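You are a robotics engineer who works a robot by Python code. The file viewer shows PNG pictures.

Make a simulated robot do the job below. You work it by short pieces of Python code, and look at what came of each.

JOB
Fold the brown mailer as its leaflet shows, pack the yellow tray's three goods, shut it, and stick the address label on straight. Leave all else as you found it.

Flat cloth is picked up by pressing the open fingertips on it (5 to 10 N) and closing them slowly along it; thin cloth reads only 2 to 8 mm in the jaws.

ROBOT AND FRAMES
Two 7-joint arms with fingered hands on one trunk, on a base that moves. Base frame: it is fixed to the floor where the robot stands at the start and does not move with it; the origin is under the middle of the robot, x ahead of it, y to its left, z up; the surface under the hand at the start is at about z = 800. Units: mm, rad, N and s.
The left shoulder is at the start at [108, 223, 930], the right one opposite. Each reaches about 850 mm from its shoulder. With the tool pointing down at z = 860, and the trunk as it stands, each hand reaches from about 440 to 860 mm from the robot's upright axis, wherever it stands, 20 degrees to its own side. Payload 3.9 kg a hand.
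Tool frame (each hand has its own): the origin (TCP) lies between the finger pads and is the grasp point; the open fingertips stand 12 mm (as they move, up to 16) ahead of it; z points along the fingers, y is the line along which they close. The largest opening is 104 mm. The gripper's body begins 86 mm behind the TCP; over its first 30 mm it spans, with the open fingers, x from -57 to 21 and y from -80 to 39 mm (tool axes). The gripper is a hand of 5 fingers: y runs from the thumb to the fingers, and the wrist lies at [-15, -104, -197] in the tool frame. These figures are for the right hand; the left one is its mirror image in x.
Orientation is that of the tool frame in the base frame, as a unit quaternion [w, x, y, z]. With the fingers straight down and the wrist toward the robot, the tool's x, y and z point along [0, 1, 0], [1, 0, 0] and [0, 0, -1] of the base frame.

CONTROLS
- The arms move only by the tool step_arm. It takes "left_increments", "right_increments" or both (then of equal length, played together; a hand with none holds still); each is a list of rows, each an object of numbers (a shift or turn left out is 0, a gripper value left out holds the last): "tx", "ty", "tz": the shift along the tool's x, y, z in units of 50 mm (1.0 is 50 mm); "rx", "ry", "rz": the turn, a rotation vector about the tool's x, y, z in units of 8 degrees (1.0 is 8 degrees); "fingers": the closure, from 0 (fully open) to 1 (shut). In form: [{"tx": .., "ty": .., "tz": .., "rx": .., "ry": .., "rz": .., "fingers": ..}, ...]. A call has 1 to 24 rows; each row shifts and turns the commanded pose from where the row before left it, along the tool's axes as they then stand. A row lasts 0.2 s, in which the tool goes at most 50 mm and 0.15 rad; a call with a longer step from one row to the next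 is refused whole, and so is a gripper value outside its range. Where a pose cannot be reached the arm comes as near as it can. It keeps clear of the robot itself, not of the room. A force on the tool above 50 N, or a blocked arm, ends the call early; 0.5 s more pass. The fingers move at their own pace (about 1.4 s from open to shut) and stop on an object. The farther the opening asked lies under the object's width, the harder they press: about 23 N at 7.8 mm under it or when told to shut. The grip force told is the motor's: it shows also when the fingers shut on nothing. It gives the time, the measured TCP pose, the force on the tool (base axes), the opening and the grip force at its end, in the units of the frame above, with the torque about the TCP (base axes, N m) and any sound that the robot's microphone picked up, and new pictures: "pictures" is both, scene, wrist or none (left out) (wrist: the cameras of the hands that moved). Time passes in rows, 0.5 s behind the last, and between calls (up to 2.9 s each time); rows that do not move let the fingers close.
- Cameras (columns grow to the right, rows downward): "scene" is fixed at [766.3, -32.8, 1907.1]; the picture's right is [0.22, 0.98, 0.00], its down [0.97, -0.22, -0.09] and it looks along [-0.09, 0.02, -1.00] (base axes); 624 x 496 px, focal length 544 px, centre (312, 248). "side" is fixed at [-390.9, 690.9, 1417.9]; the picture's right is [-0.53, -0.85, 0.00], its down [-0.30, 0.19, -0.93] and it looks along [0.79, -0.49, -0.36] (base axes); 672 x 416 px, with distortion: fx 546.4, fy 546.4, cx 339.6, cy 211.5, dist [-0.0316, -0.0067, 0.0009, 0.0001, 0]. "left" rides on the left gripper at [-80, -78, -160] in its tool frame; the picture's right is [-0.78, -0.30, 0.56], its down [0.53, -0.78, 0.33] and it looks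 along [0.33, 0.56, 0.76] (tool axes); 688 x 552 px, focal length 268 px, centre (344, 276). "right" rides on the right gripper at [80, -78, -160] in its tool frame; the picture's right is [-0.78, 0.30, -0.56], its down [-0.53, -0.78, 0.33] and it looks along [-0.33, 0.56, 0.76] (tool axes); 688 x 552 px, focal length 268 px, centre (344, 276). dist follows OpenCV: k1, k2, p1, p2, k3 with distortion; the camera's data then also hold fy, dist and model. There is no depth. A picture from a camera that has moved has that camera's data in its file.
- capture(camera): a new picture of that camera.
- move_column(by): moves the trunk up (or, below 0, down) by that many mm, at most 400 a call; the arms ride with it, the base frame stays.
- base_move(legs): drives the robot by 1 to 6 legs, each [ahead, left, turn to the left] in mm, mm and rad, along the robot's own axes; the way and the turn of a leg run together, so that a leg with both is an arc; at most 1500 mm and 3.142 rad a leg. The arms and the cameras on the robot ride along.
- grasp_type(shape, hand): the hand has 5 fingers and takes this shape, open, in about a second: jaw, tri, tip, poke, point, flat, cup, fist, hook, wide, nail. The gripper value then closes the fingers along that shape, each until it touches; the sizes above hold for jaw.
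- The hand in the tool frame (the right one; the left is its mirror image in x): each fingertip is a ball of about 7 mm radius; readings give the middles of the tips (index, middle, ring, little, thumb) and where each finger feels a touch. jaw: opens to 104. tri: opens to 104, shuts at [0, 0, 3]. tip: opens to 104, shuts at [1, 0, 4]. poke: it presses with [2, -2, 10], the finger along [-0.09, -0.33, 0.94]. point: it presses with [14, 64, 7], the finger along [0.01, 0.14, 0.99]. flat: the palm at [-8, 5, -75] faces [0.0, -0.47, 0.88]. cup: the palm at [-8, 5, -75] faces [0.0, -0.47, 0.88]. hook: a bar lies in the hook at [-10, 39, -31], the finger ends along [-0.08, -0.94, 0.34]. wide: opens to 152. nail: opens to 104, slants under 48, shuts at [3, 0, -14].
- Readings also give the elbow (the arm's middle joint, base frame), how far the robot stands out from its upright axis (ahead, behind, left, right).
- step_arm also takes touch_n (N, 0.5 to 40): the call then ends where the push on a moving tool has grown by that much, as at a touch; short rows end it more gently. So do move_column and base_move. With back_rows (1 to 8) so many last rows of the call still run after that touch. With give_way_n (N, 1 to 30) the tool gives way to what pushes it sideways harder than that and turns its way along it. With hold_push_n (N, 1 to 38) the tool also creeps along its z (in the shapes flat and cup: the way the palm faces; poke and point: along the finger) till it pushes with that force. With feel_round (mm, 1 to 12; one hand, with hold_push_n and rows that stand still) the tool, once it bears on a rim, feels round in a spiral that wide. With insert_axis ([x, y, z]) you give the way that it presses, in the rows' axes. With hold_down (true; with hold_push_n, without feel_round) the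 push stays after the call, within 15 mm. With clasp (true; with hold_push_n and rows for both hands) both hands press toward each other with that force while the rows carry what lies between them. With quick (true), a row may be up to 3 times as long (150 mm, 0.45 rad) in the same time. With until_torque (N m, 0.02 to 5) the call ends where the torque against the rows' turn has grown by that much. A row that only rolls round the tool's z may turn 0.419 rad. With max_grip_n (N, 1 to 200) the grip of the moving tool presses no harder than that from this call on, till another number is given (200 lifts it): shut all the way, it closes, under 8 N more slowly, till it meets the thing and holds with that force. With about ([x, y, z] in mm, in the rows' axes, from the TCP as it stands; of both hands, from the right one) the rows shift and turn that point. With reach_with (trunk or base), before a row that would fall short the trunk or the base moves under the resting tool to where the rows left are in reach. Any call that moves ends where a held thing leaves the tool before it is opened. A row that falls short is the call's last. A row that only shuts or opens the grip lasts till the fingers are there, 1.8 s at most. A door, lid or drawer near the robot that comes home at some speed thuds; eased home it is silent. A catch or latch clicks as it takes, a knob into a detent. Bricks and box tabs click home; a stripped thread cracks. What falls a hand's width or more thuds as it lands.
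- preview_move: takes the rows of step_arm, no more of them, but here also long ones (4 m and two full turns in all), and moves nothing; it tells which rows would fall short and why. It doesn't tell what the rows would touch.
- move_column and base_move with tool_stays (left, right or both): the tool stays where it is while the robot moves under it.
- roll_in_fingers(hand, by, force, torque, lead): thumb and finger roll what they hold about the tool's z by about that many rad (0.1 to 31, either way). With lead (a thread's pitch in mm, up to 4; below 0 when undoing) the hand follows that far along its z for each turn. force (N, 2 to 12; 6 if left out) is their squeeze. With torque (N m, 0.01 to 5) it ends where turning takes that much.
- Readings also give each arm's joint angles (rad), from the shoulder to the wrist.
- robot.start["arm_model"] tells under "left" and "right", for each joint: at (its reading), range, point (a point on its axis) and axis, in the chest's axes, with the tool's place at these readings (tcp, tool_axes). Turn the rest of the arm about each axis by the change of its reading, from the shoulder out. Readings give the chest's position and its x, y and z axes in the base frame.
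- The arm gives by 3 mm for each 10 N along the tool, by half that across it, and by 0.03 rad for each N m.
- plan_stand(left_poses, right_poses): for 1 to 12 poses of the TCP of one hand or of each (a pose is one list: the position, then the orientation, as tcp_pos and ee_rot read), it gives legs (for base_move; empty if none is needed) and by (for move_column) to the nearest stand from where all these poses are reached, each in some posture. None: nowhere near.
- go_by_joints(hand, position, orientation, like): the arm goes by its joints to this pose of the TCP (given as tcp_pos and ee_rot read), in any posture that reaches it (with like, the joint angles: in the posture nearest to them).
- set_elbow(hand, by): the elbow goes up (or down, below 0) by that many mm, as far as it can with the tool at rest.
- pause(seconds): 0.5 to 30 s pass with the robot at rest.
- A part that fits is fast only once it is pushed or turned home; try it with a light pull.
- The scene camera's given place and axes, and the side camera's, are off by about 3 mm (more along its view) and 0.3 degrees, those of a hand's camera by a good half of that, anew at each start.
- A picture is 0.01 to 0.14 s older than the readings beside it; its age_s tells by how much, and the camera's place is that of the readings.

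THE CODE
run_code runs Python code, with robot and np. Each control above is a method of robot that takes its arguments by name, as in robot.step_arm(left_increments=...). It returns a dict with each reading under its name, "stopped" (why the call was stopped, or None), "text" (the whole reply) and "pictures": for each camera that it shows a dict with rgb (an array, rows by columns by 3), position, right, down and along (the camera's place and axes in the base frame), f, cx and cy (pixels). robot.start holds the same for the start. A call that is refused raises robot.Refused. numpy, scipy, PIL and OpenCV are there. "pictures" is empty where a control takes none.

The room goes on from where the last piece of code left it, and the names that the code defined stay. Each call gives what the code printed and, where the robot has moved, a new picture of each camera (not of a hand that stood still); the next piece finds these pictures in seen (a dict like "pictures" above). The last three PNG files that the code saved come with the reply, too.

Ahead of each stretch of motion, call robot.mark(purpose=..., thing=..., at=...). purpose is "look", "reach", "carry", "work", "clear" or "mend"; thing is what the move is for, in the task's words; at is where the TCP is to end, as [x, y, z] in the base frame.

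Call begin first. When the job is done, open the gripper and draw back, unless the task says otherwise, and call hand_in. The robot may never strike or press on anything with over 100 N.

Request:
begin()

```text
The code runs in /workdir/runs/start0.
t: 0.0
left_tcp_pos: [443.2, 241.2, 996.9]
left_ee_rot: [-0.001, 0.707, 0.707, 0.0]
left_contact_force: [-1.2, 0.7, -0.4]
left_moment: [0.03, 0.04, -0.02]
left_grip_width: 103.6
left_finger_force: 0.1
left_shape: jaw
left_fingertips: [[-5.2, 58.3, 3.3], [11.6, 59.8, 3.3], [28.8, 59.9, 0.2], [42.9, 57.3, -18.8], [0.0, -59.7, 1.4]]
left_joint angles: [2.229, 0.969, -0.885, 2.089, 1.599, -2.012, 1.061]
left_elbow: [291.9, 485.9, 1001.3]
right_tcp_pos: [450.2, -225.6, 1023.6]
right_ee_rot: [0.0, 0.707, 0.707, -0.001]
right_contact_force: [0.2, 0.2, 0.5]
right_moment: [-0.01, -0.02, 0.03]
right_grip_width: 103.8
right_finger_force: 0.0
right_shape: jaw
right_fingertips: [[6.2, 58.0, 2.8], [-12.1, 58.6, 4.0], [-28.1, 59.2, 0.3], [-43.4, 57.4, -19.3], [0.0, -59.0, 2.3]]
right_joint angles: [2.344, 0.897, -0.972, 1.991, -1.529, 2.012, -2.08]
right_elbow: [301.3, -468.4, 1027.1]
trunk travel left (down, up): [-75.0, 316.0]
robot x, y, heading: [1.6, 0.3, -0.0]
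stands out: [527.0, 452.0, 562.0, 546.0]
chest position: [72.8, -0.3, 943.0]
chest axes: [[0.9376, 0.0, -0.3477], [0.0, 1.0, -0.0001], [0.3477, 0.0001, 0.9376]]
at 0 s; pictures: scene, right, left, side
```

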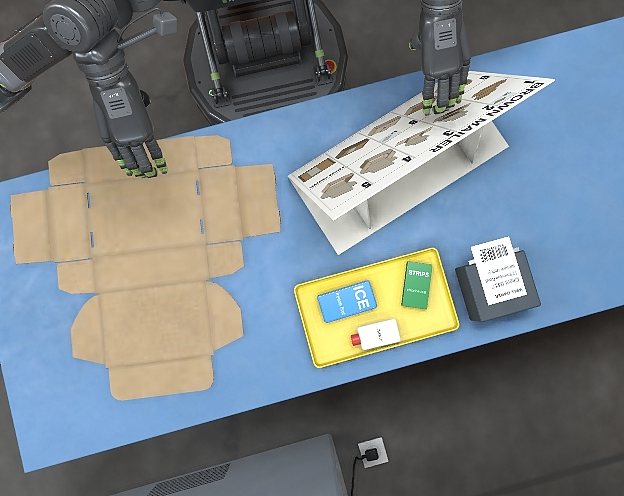

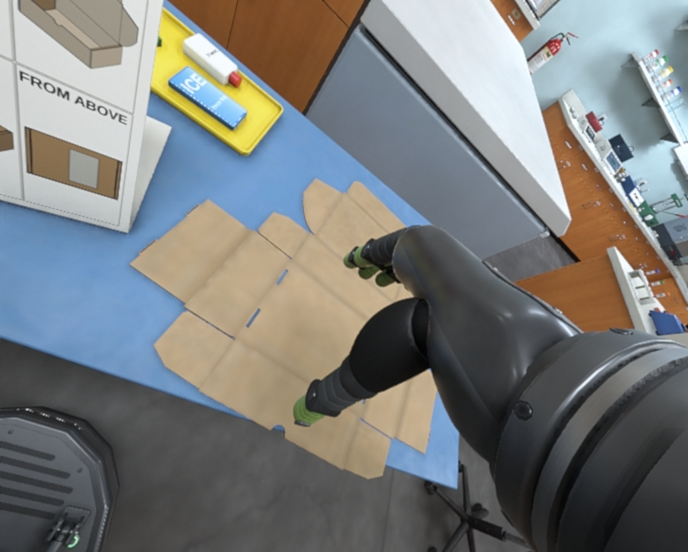

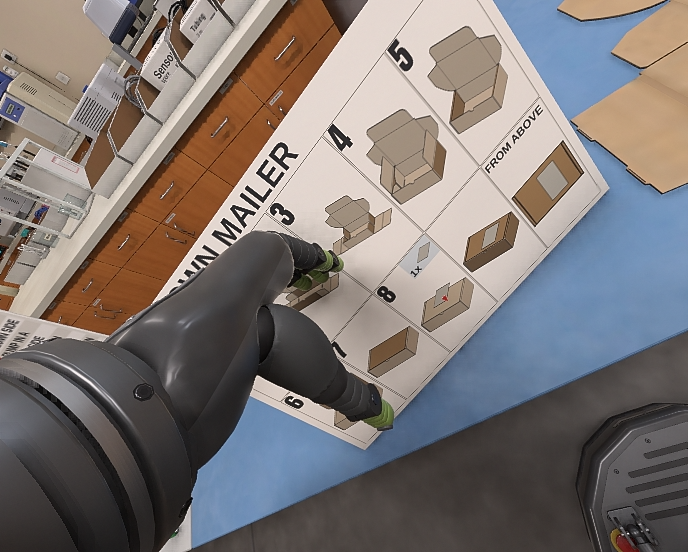

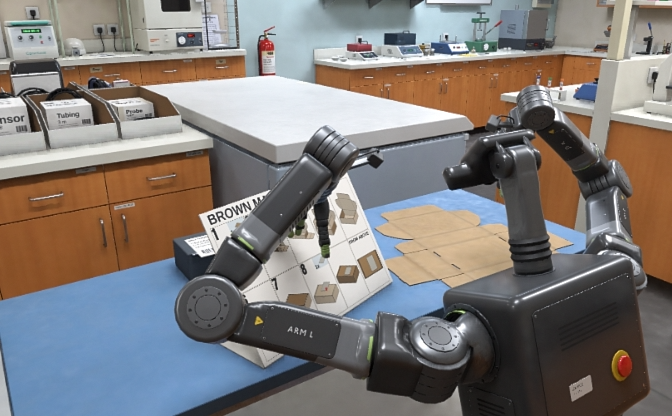

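```python
from PIL import Image
import numpy as np, cv2, os
print(robot.start.keys())
P=robot.start['pictures']
for k,v in P.items():
    print(k,{a:(b if a!='rgb' else b.shape) for a,b in v.items()})
print(robot.start['arm_model'])
def up(rgb,box,s,name):
    im=Image.fromarray(rgb).crop(box); im=im.resize((int(im.width*s),int(im.height*s)),Image.LANCZOS); im.save(name)
up(P['left']['rgb'],(150,0,688,470),2.5,'a.png')
up(P['scene']['rgb'],(0,110,320,420),4,'b.png')
up(P['scene']['rgb'],(270,50,580,380),4,'c.png')
print([m for m in dir(robot) if not m.startswith('_')])
```

```text
dict_keys(['stopped', 'text', 't', 'left_tcp_pos', 'left_ee_rot', 'left_contact_force', 'left_moment', 'left_grip_width', 'left_finger_force', 'left_shape', 'left_fingertips', 'left_joint angles', 'left_elbow', 'right_tcp_pos', 'right_ee_rot', 'right_contact_force', 'right_moment', 'right_grip_width', 'right_finger_force', 'right_shape', 'right_fingertips', 'right_joint angles', 'right_elbow', 'trunk travel left (down, up)', 'robot x, y, heading', 'stands out', 'chest position', 'chest axes', 'pictures', 'arm_model'])
scene {'position': array([ 766.3,  -32.8, 1907.1]), 'right': array([0.219 , 0.9757, 0.    ]), 'down': array([ 0.9719, -0.2181, -0.0888]), 'along': array([-0.0867,  0.0195, -0.996 ]), 'f': 544.2, 'cx': 312.0, 'cy': 248.0, 'age_s': 0.026, 'rgb': (496, 624, 3)}
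right {'position': array([ 372.7, -144.3, 1184.3]), 'right': array([ 0.2961, -0.777 ,  0.5556]), 'down': array([-0.7783, -0.5335, -0.3313]), 'along': array([ 0.5537, -0.3343, -0.7626]), 'f': 268.5, 'cx': 344.0, 'cy': 276.0, 'age_s': 0.045, 'rgb': (552, 688, 3)}
left {'position': array([ 365.7,  160.3, 1158. ]), 'right': array([-0.2959, -0.7758, -0.5573]), 'down': array([-0.7779,  0.5343, -0.3309]), 'along': array([ 0.5544,  0.3356, -0.7616]), 'f': 268.5, 'cx': 344.0, 'cy': 276.0, 'age_s': 0.016, 'rgb': (552, 688, 3)}
side {'position': array([-390.9,  690.9, 1417.9]), 'right': array([-0.5291, -0.8486,  0.    ]), 'down': array([-0.3029,  0.1889, -0.9341]), 'along': array([ 0.7926, -0.4942, -0.357 ]), 'f': 546.4, 'cx': 339.6, 'cy': 211.5, 'fy': 546.4, 'dist': array([-0.0316, -0.0067,  0.0009,  0.0001,  0.    ]), 'model': 'radial', 'age_s': 0.028, 'rgb': (416, 672, 3)}
{'left': {'at': [2.22861, 0.96796, -0.88453, 2.08916, 1.59785, -2.01202, 1.06064], 'range': [[-1.15192, 2.96706], [-0.40143, 2.56563], [-2.56563, 2.56563], [0.03491, 2.51327], [-2.86234, 2.86234], [-2.00713, 2.00713], [-3.00197, 3.00197]], 'point': [[37.5, 153.5, 0.0], [37.5, 223.0, 0.0], [81.5, 303.9, 34.2], [186.5, 484.0, 131.8], [183.5, 417.6, 204.9], [158.4, 255.4, 328.7], [204.7, 255.4, 299.1]], 'axis': [[0.0, -1.0, -0.0001], [-0.6134, -0.0001, 0.7898], [-0.4478, -0.8237, -0.3479], [0.8868, -0.3593, -0.2909], [0.1223, 0.7892, -0.6019], [-0.4696, -0.4882, -0.7356], [-0.8428, -0.0001, 0.5382]], 'slides': [False, False, False, False, False, False, False], 'tcp': [325.1, 240.4, 180.4], 'tool_axes': [[-0.0001, 1.0, 0.0001], [0.937, 0.0, 0.3492], [0.3492, 0.0002, -0.937]]}, 'right': {'at': [2.34468, 0.89745, -0.97128, 1.99107, -1.52821, 2.01219, -2.08078], 'range': [[-1.15192, 2.96706], [-0.40143, 2.56563], [-2.56563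, 2.56563], [0.03491, 2.51327], [-2.86234, 2.86234], [-2.00713, 2.00713], [-3.00197, 3.00197]], 'point': [[37.5, -153.6, 0.0], [37.5, -223.1, 0.0], [81.2, -300.0, 42.9], [184.5, -468.9, 160.2], [181.4, -402.7, 233.5], [156.3, -240.4, 357.3], [202.6, -240.4, 327.7]], 'axis': [[0.0, -1.0, -0.0001], [0.7008, 0.0001, -0.7134], [0.4449, -0.7817, 0.437], [-0.8932, -0.3519, 0.2799], [-0.1221, 0.7889, 0.6022], [-0.4704, 0.4883, -0.7351], [0.8424, 0.0003, -0.5389]], 'slides': [False, False, False, False, False, False, False], 'tcp': [322.9, -225.4, 208.8], 'tool_axes': [[-0.0002, 1.0, 0.0003], [0.9373, 0.0, 0.3485], [0.3485, 0.0004, -0.9373]]}}
['Refused', 'start']
at 0 s; pictures: a.png, b.png, c.png
```

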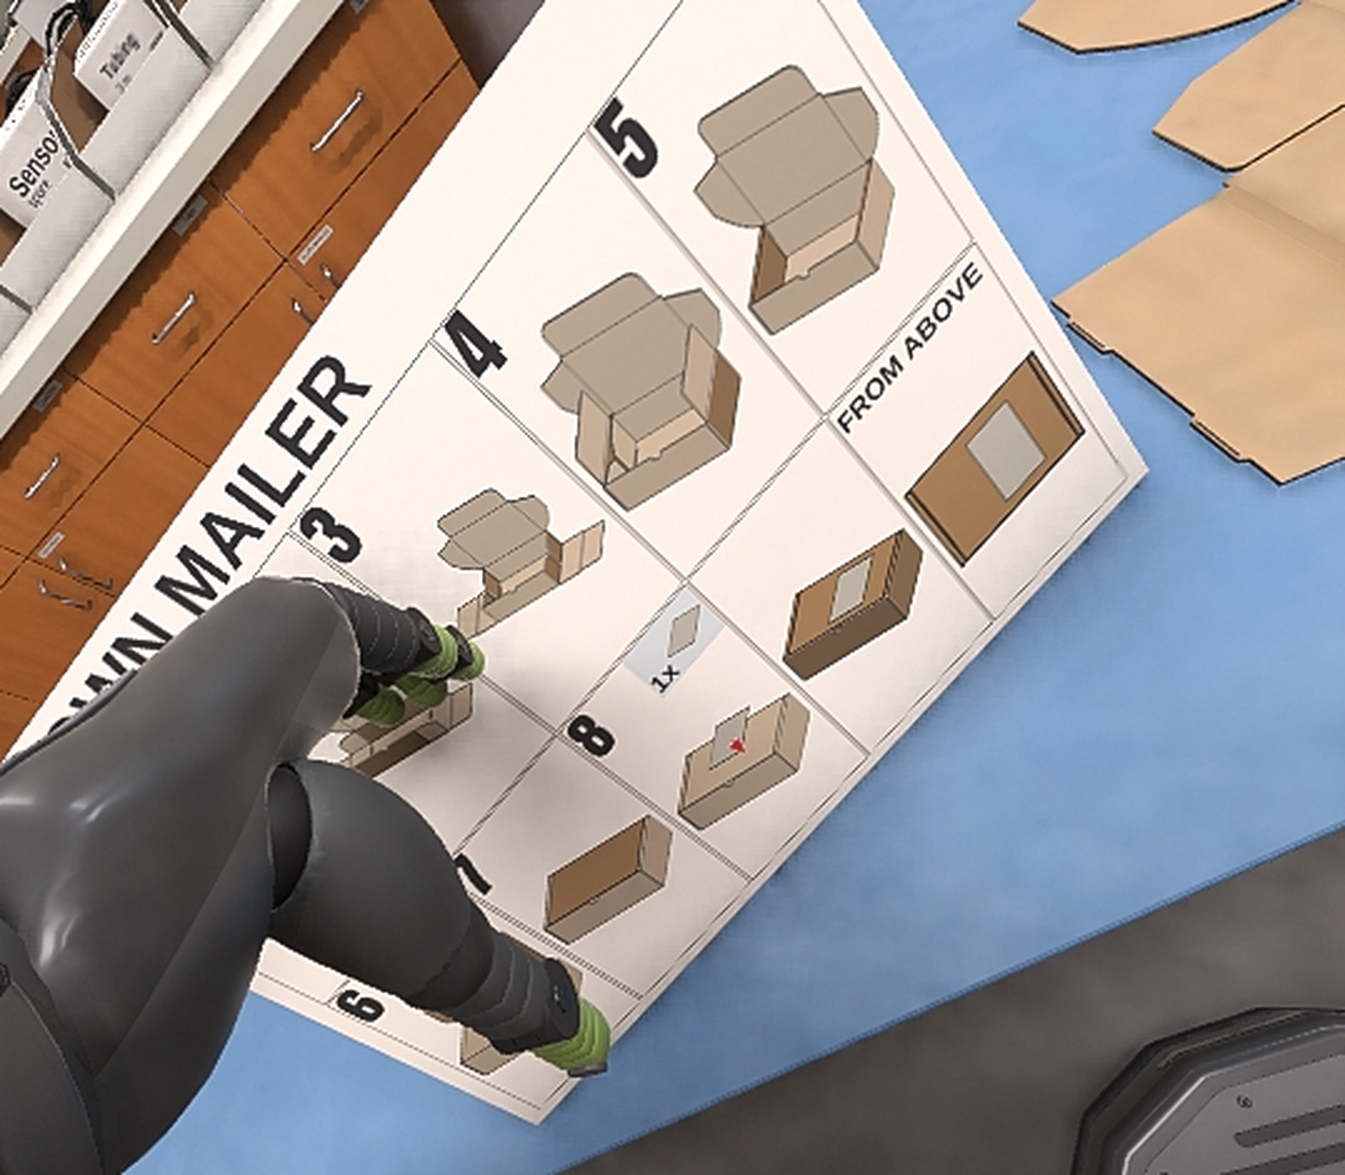

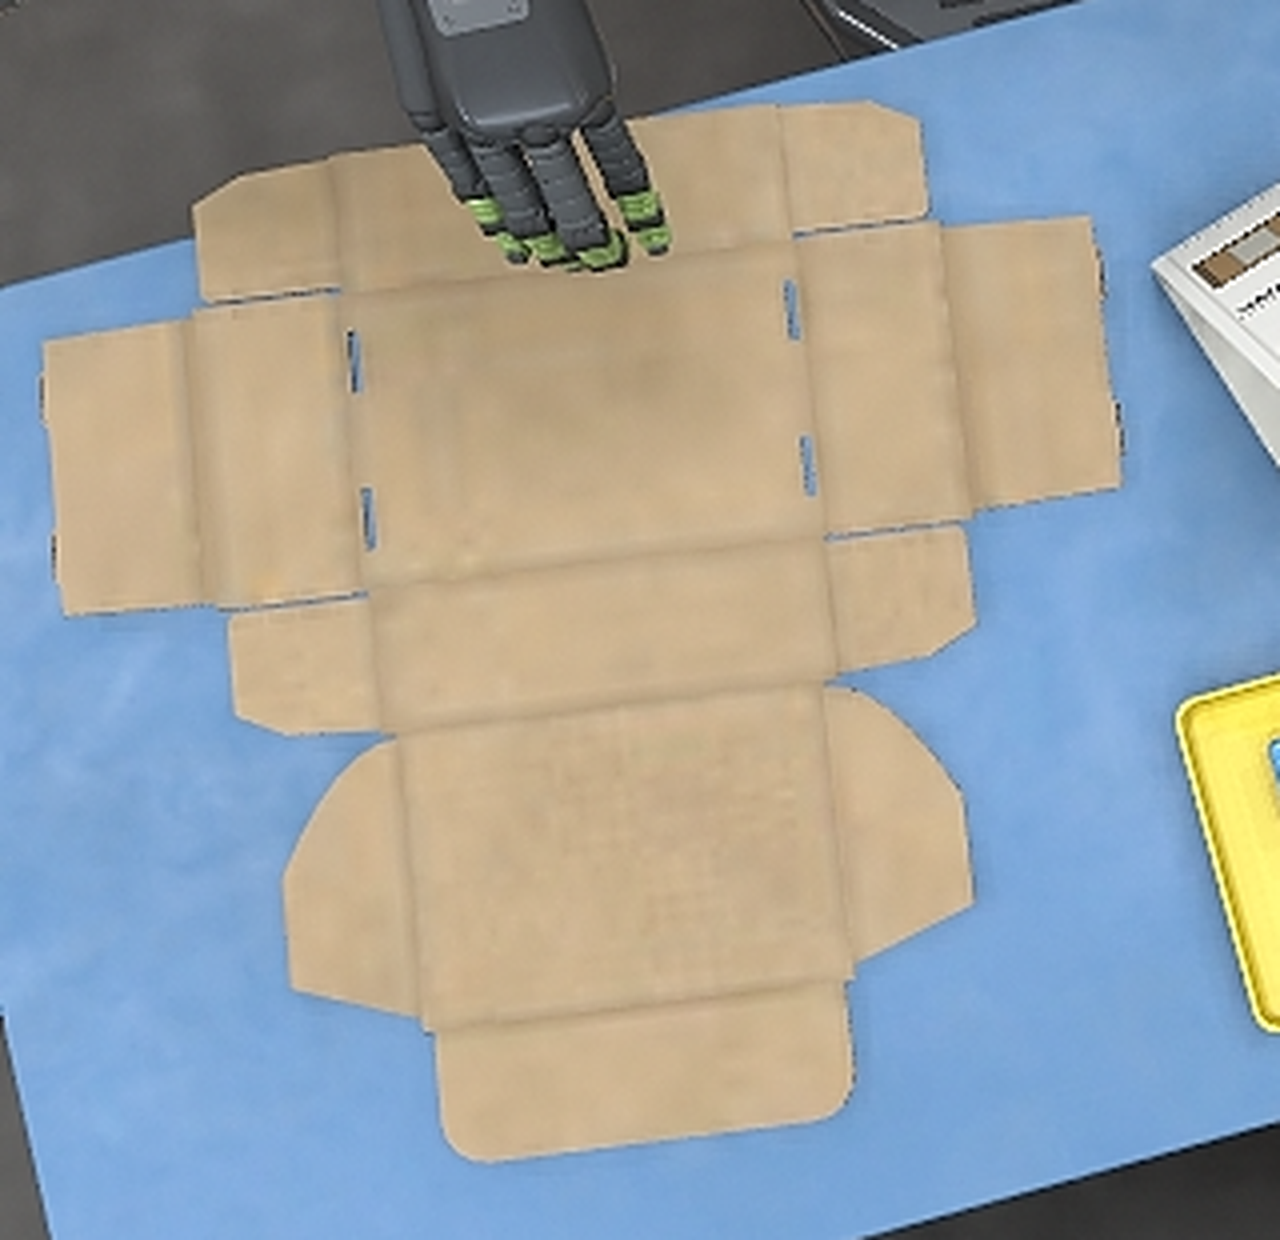

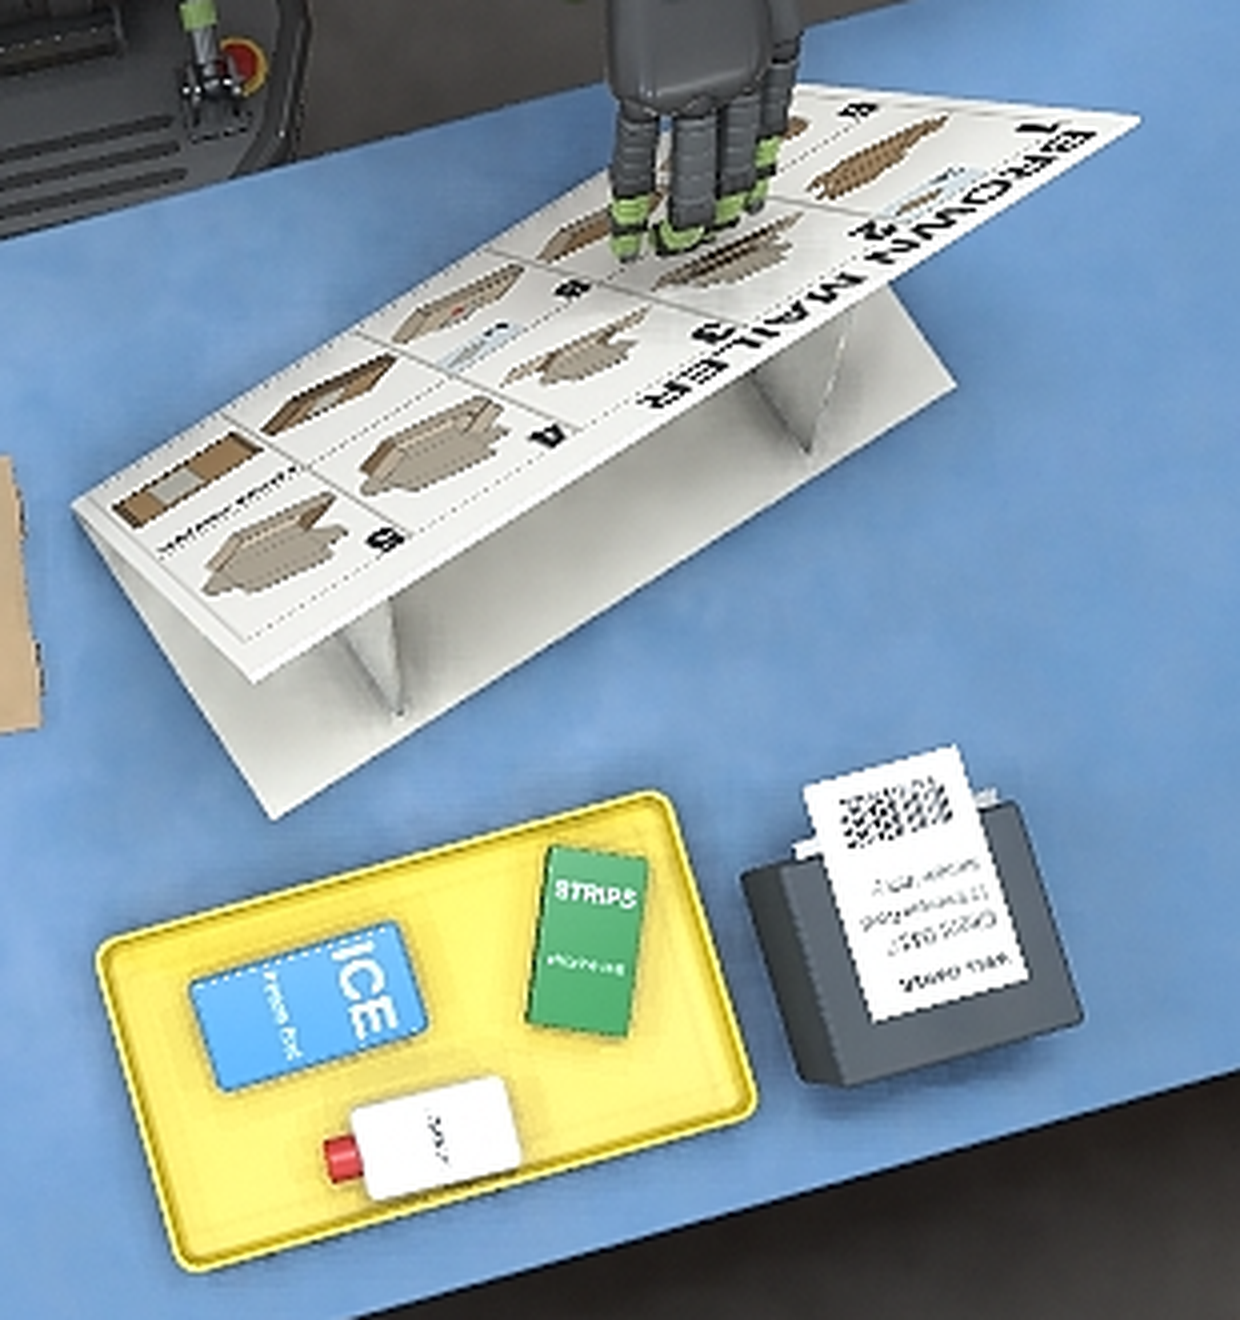

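```python
from scipy.spatial.transform import Rotation as Rot
def proj(c,X):
    X=np.asarray(X,float); d=X-c['position']
    z=d@c['along']; x=d@c['right']/z; y=d@c['down']/z
    if 'dist' in c:
        k1,k2,p1,p2,k3=c['dist']; r2=x*x+y*y; k=1+k1*r2+k2*r2*r2+k3*r2**3
        x,y=x*k+2*p1*x*y+p2*(r2+2*x*x), y*k+p1*(r2+2*y*y)+2*p2*x*y
    return np.stack([c['cx']+c['f']*x,c['cy']+c.get('fy',c['f'])*y],-1)
def ray(c,u,v):
    x=(u-c['cx'])/c['f']; y=(v-c['cy'])/c.get('fy',c['f'])
    if 'dist' in c:
        K=np.array([[c['f'],0,c['cx']],[0,c['fy'],c['cy']],[0,0,1]])
        x,y=cv2.undistortPoints(np.array([[[u,v]]],float),K,np.array(c['dist']))[0,0]
    d=c['along']+x*c['right']+y*c['down']; return d/np.linalg.norm(d)
def onz(c,u,v,z):
    d=ray(c,u,v); return c['position']+d*(z-c['position'][2])/d[2]
def tri(obs):
    A=np.zeros((3,3));b=np.zeros(3)
    for c,u,v in obs:
        d=ray(c,u,v);M=np.eye(3)-np.outer(d,d);A+=M;b+=M@c['position']
    X=np.linalg.solve(A,b)
    return X,[np.round(proj(c,X)-[u,v],1) for c,u,v in obs]
def rect(c,O,U,V,w,h,s):
    O,U,V=map(lambda a:np.array(a,float),(O,U,V))
    uu,vv=np.meshgrid((np.arange(int(w*s))+.5)/s,(np.arange(int(h*s))+.5)/s)
    X=O+uu[...,None]*U+vv[...,None]*V
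    p=(proj(c,X)-0.5).astype(np.float32)
    return cv2.remap(c['rgb'],p[...,0],p[...,1],cv2.INTER_CUBIC)
def top(c,x0,x1,y0,y1,z,s=2,grid=50):
    # picture: up=+x, left=+y
    im=rect(c,[x1,y1,z],[0,-1,0],[-1,0,0],y1-y0,x1-x0,s).copy()
    if grid:
        ov=im.copy()
        for x in np.arange(np.ceil(x0/grid)*grid,x1,grid):
            r=int((x1-x)*s); cv2.line(ov,(0,r),(im.shape[1],r),(255,0,0),1); cv2.putText(im,str(int(x)),(2,r-2),0,0.45,(255,255,255),1);cv2.putText(ov,str(int(x)),(2,r-2),0,0.45,(255,255,255),1)
        for y in np.arange(np.ceil(y0/grid)*grid,y1,grid):
            q=int((y1-y)*s); cv2.line(ov,(q,0),(q,im.shape[0]),(255,0,0),1); cv2.putText(im,str(int(y)),(q+2,12),0,0.45,(255,255,255),1);cv2.putText(ov,str(int(y)),(q+2,12),0,0.45,(255,255,255),1)
        im=cv2.addWeighted(im,0.65,ov,0.35,0)
    return im
def save(im,n): Image.fromarray(im).save(n)
save(top(P['scene'],300,1000,-720,520,800,1.3),'a.png')
save(top(P['right'],300,1000,-720,0,800,1.6),'b.png')
# leaflet corners
S=P['scene'];L=P['left'];Sd=P['side'];R=P['right']
print(tri([(S,270+72/4,50+508/4),(L,150+1148/2.5,470/2.5),(R,128,232),(Sd,392,283)]))
print(tri([(S,270+1140/4,50+120/4),(Sd,199,215)]))
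print(tri([(S,270+255/4,50+683/4),(Sd,345,171)]))
print(onz(L,150+540/2.5,1125/2.5,800))
up(Sd['rgb'],(150,150,600,400),3.5,'c.png')
```

```text
(array([517.88431464, -21.91984206, 800.02999443]), [array([2.8, 0.6]), array([ 3.3, -0.3]), array([1.5, 2.8]), array([-0. , -0.9])])
(array([ 514.65750322,  422.78686685, 1063.22984619]), [array([ 0.2, -0. ]), array([0.2, 0.1])])
(array([ 655.36128552,   25.79985356, 1046.51098398]), [array([-1.1, -0.5]), array([-0.8,  0. ])])
[374.82464987 376.94413976 800.        ]
at 0 s; pictures: a.png, b.png, c.png
```

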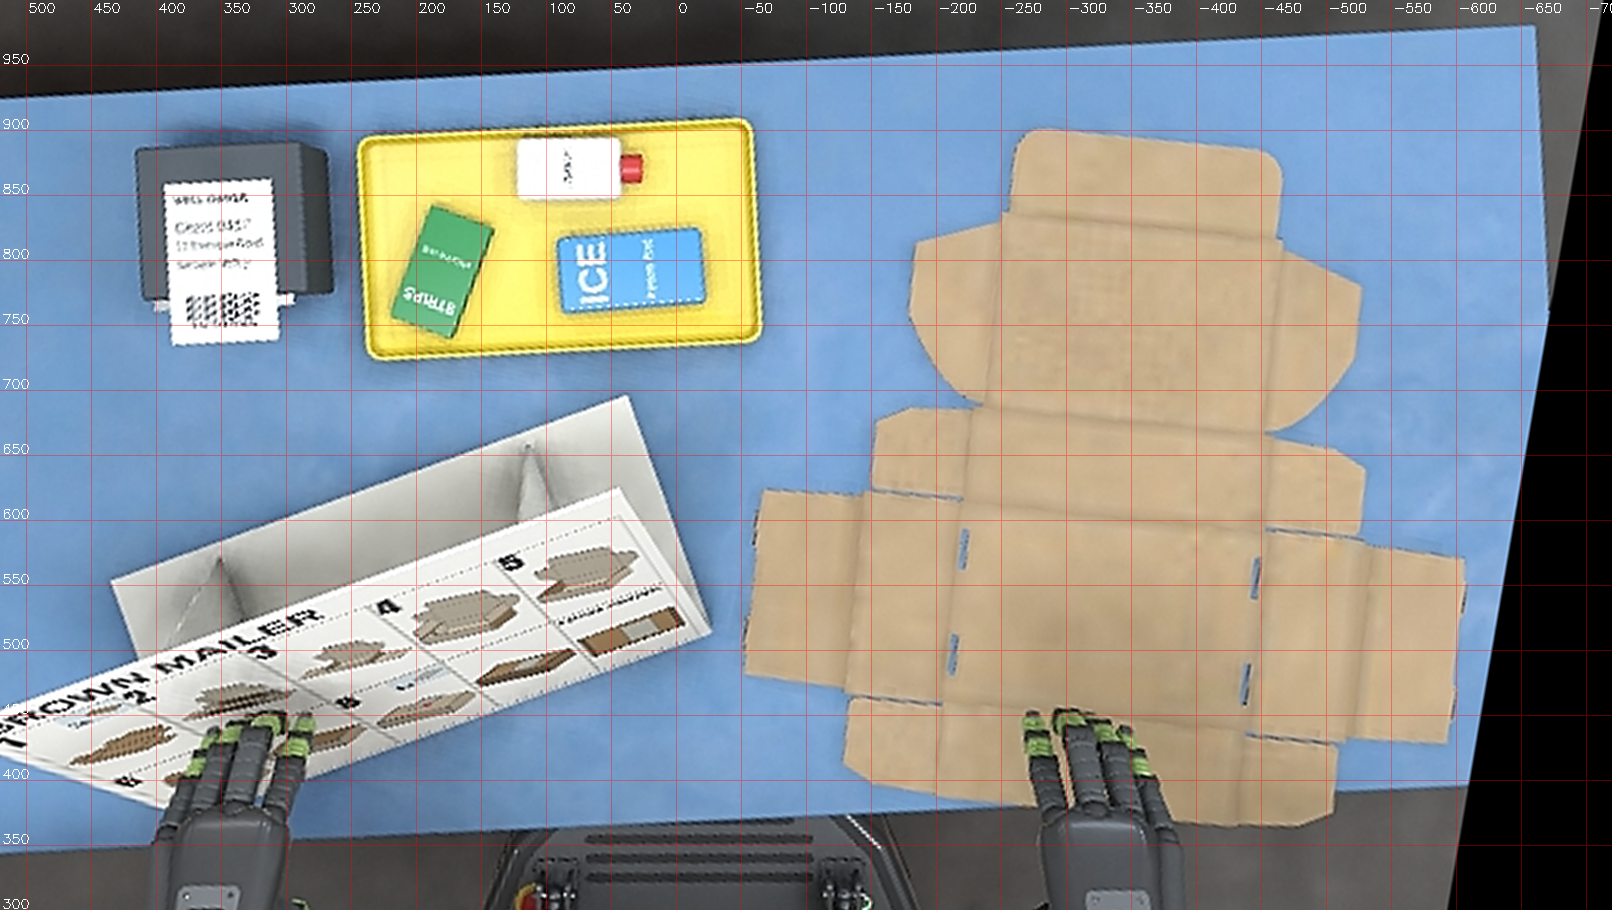

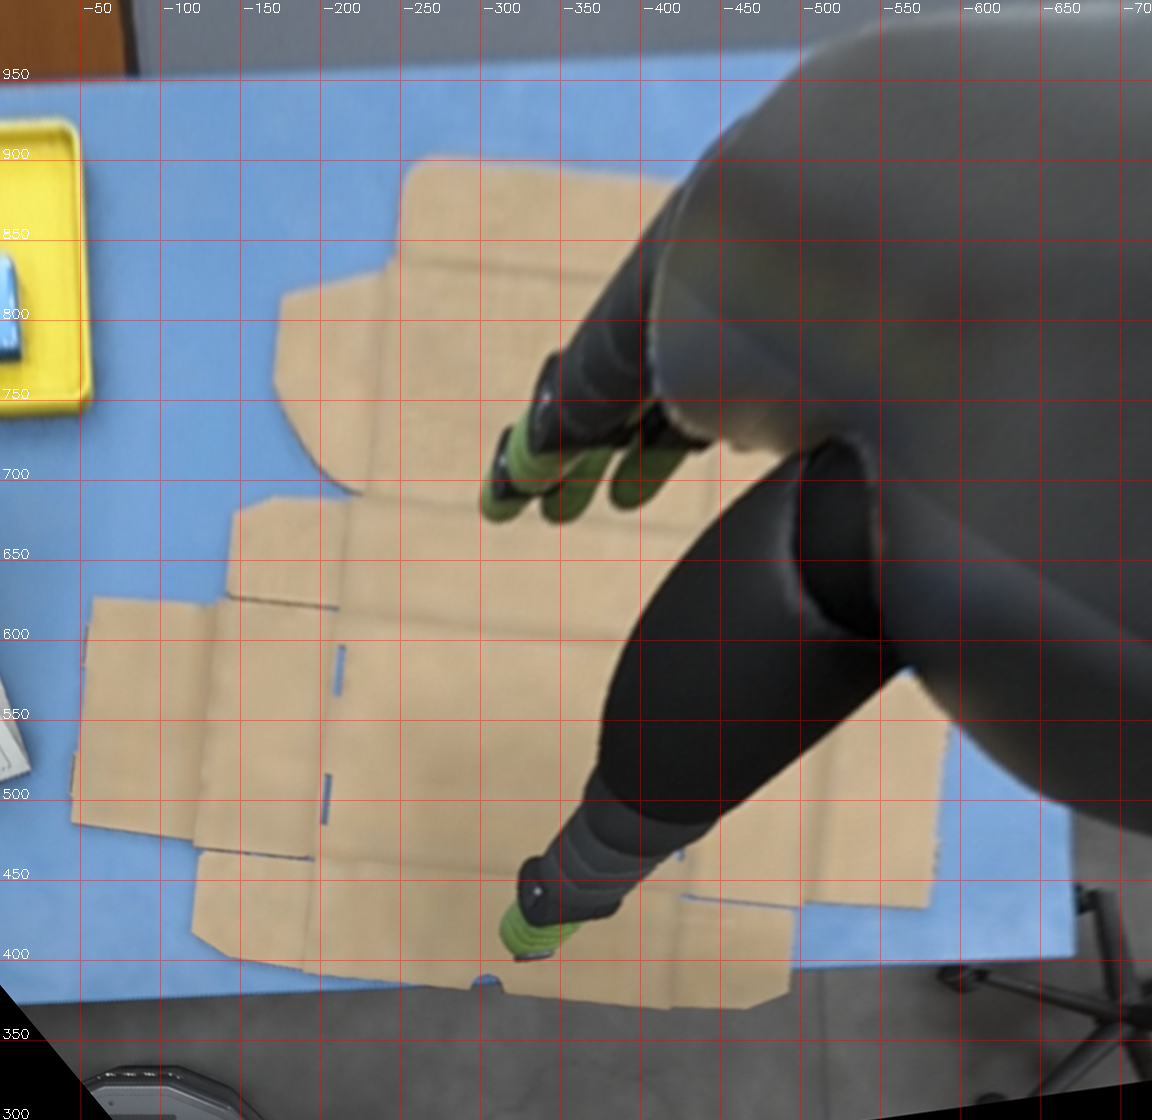

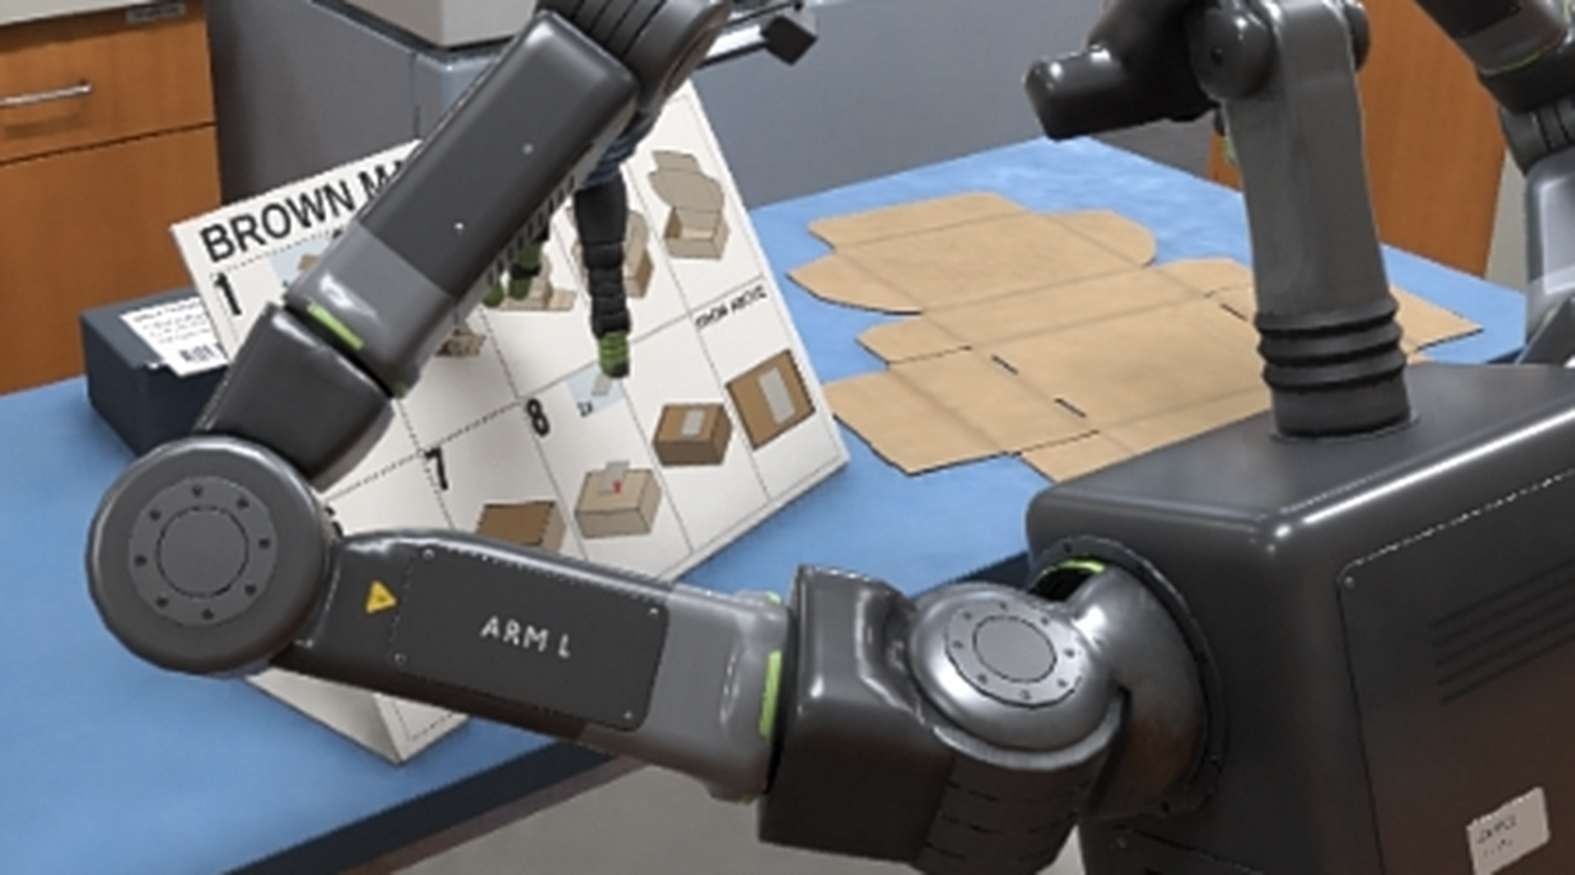

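```python
BR=np.array([518,-22,800.]);BL=np.array([375,377,800.]);TL=np.array([515,425,1055.]);TR=np.array([657,26,1052.])
U=(BR-BL);w=np.linalg.norm(U);U/=w;V=(BL-TL);V-=U*(V@U);h=np.linalg.norm(V);V/=h
print(w,h)
save(rect(L,TL-10*U-10*V,U,V,w+20,h+20,3.5),'a.png')
save(rect(S,TL-10*U-10*V,U,V,w+20,h+20,3),'b.png')
save(rect(R,TL+w*0.55*U-10*V,U,V,w*0.5,h+20,3.5),'c.png')
```

```text
423.8513890504548 294.8301310185498
at 0 s; pictures: a.png, b.png, c.png
```

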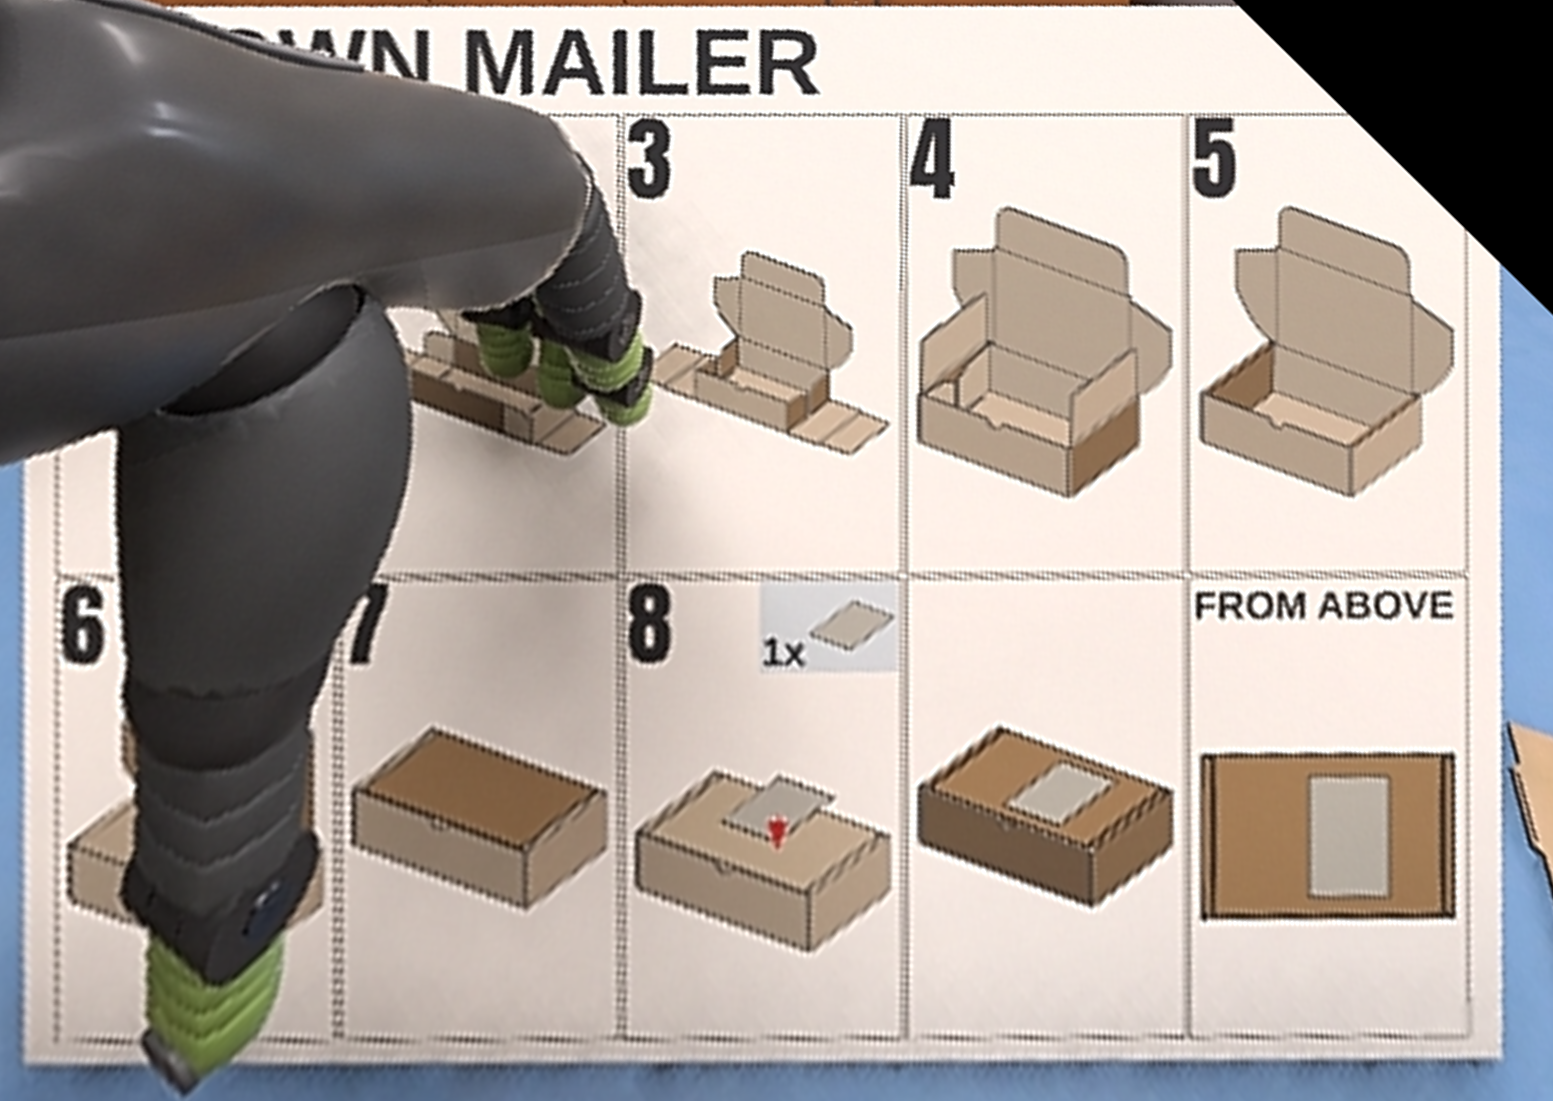

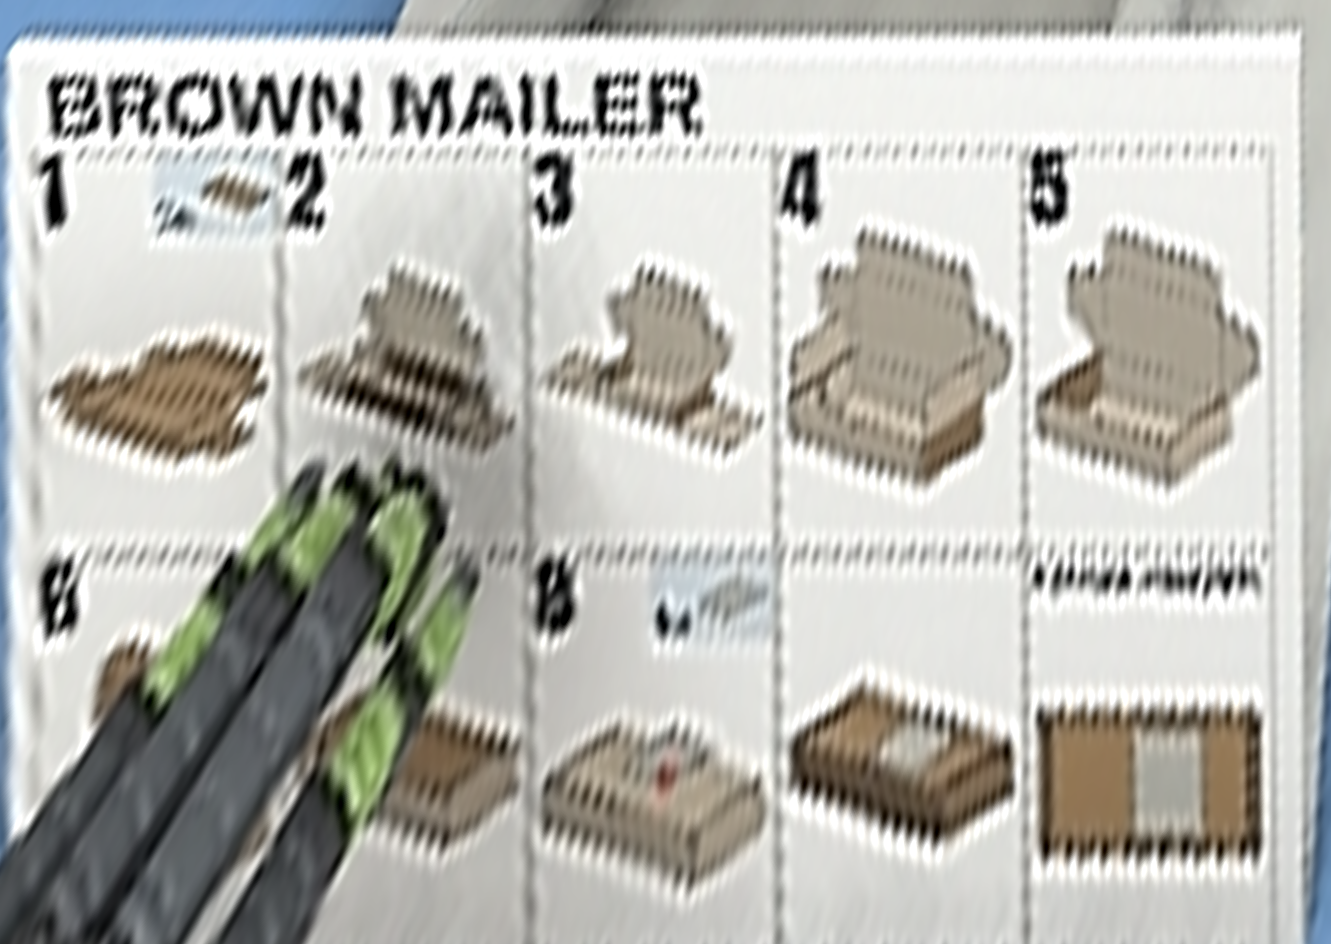

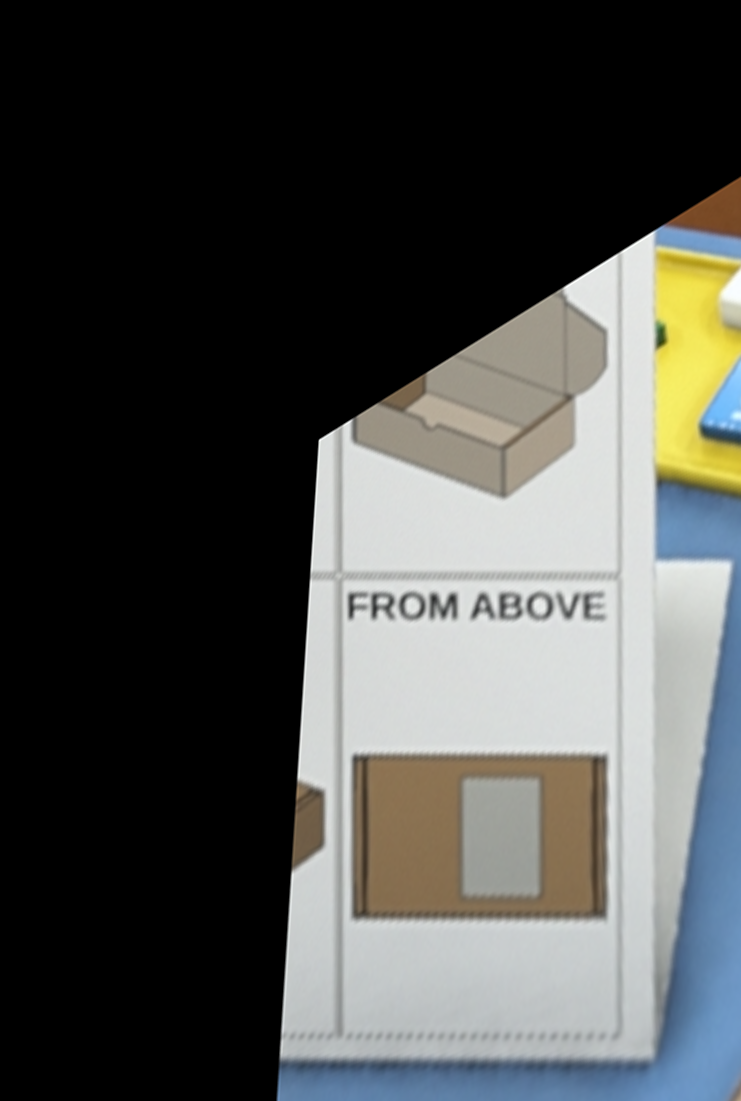

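```python
def cap(name,n=1):
    ims=[]
    for i in range(n):
        r=robot.capture(camera=name); c=r['pictures'][name]; ims.append(c['rgb'].astype(float))
    c=dict(c); c['rgb']=np.clip(np.mean(ims,0)+.5,0,255).astype(np.uint8); return c,r
S0,r=cap('scene',5);R0,_=cap('right',5);L0,_=cap('left',5);D0,r=cap('side',5)
print(r['text'])
up(R0['rgb'],(120,160,470,490),4,'a.png')
up(L0['rgb'],(540,0,688,210),6,'b.png')
up(D0['rgb'],(360,190,590,300),7,'c.png')
```

```text
taken
at 0 s; pictures: a.png, b.png, c.png
```

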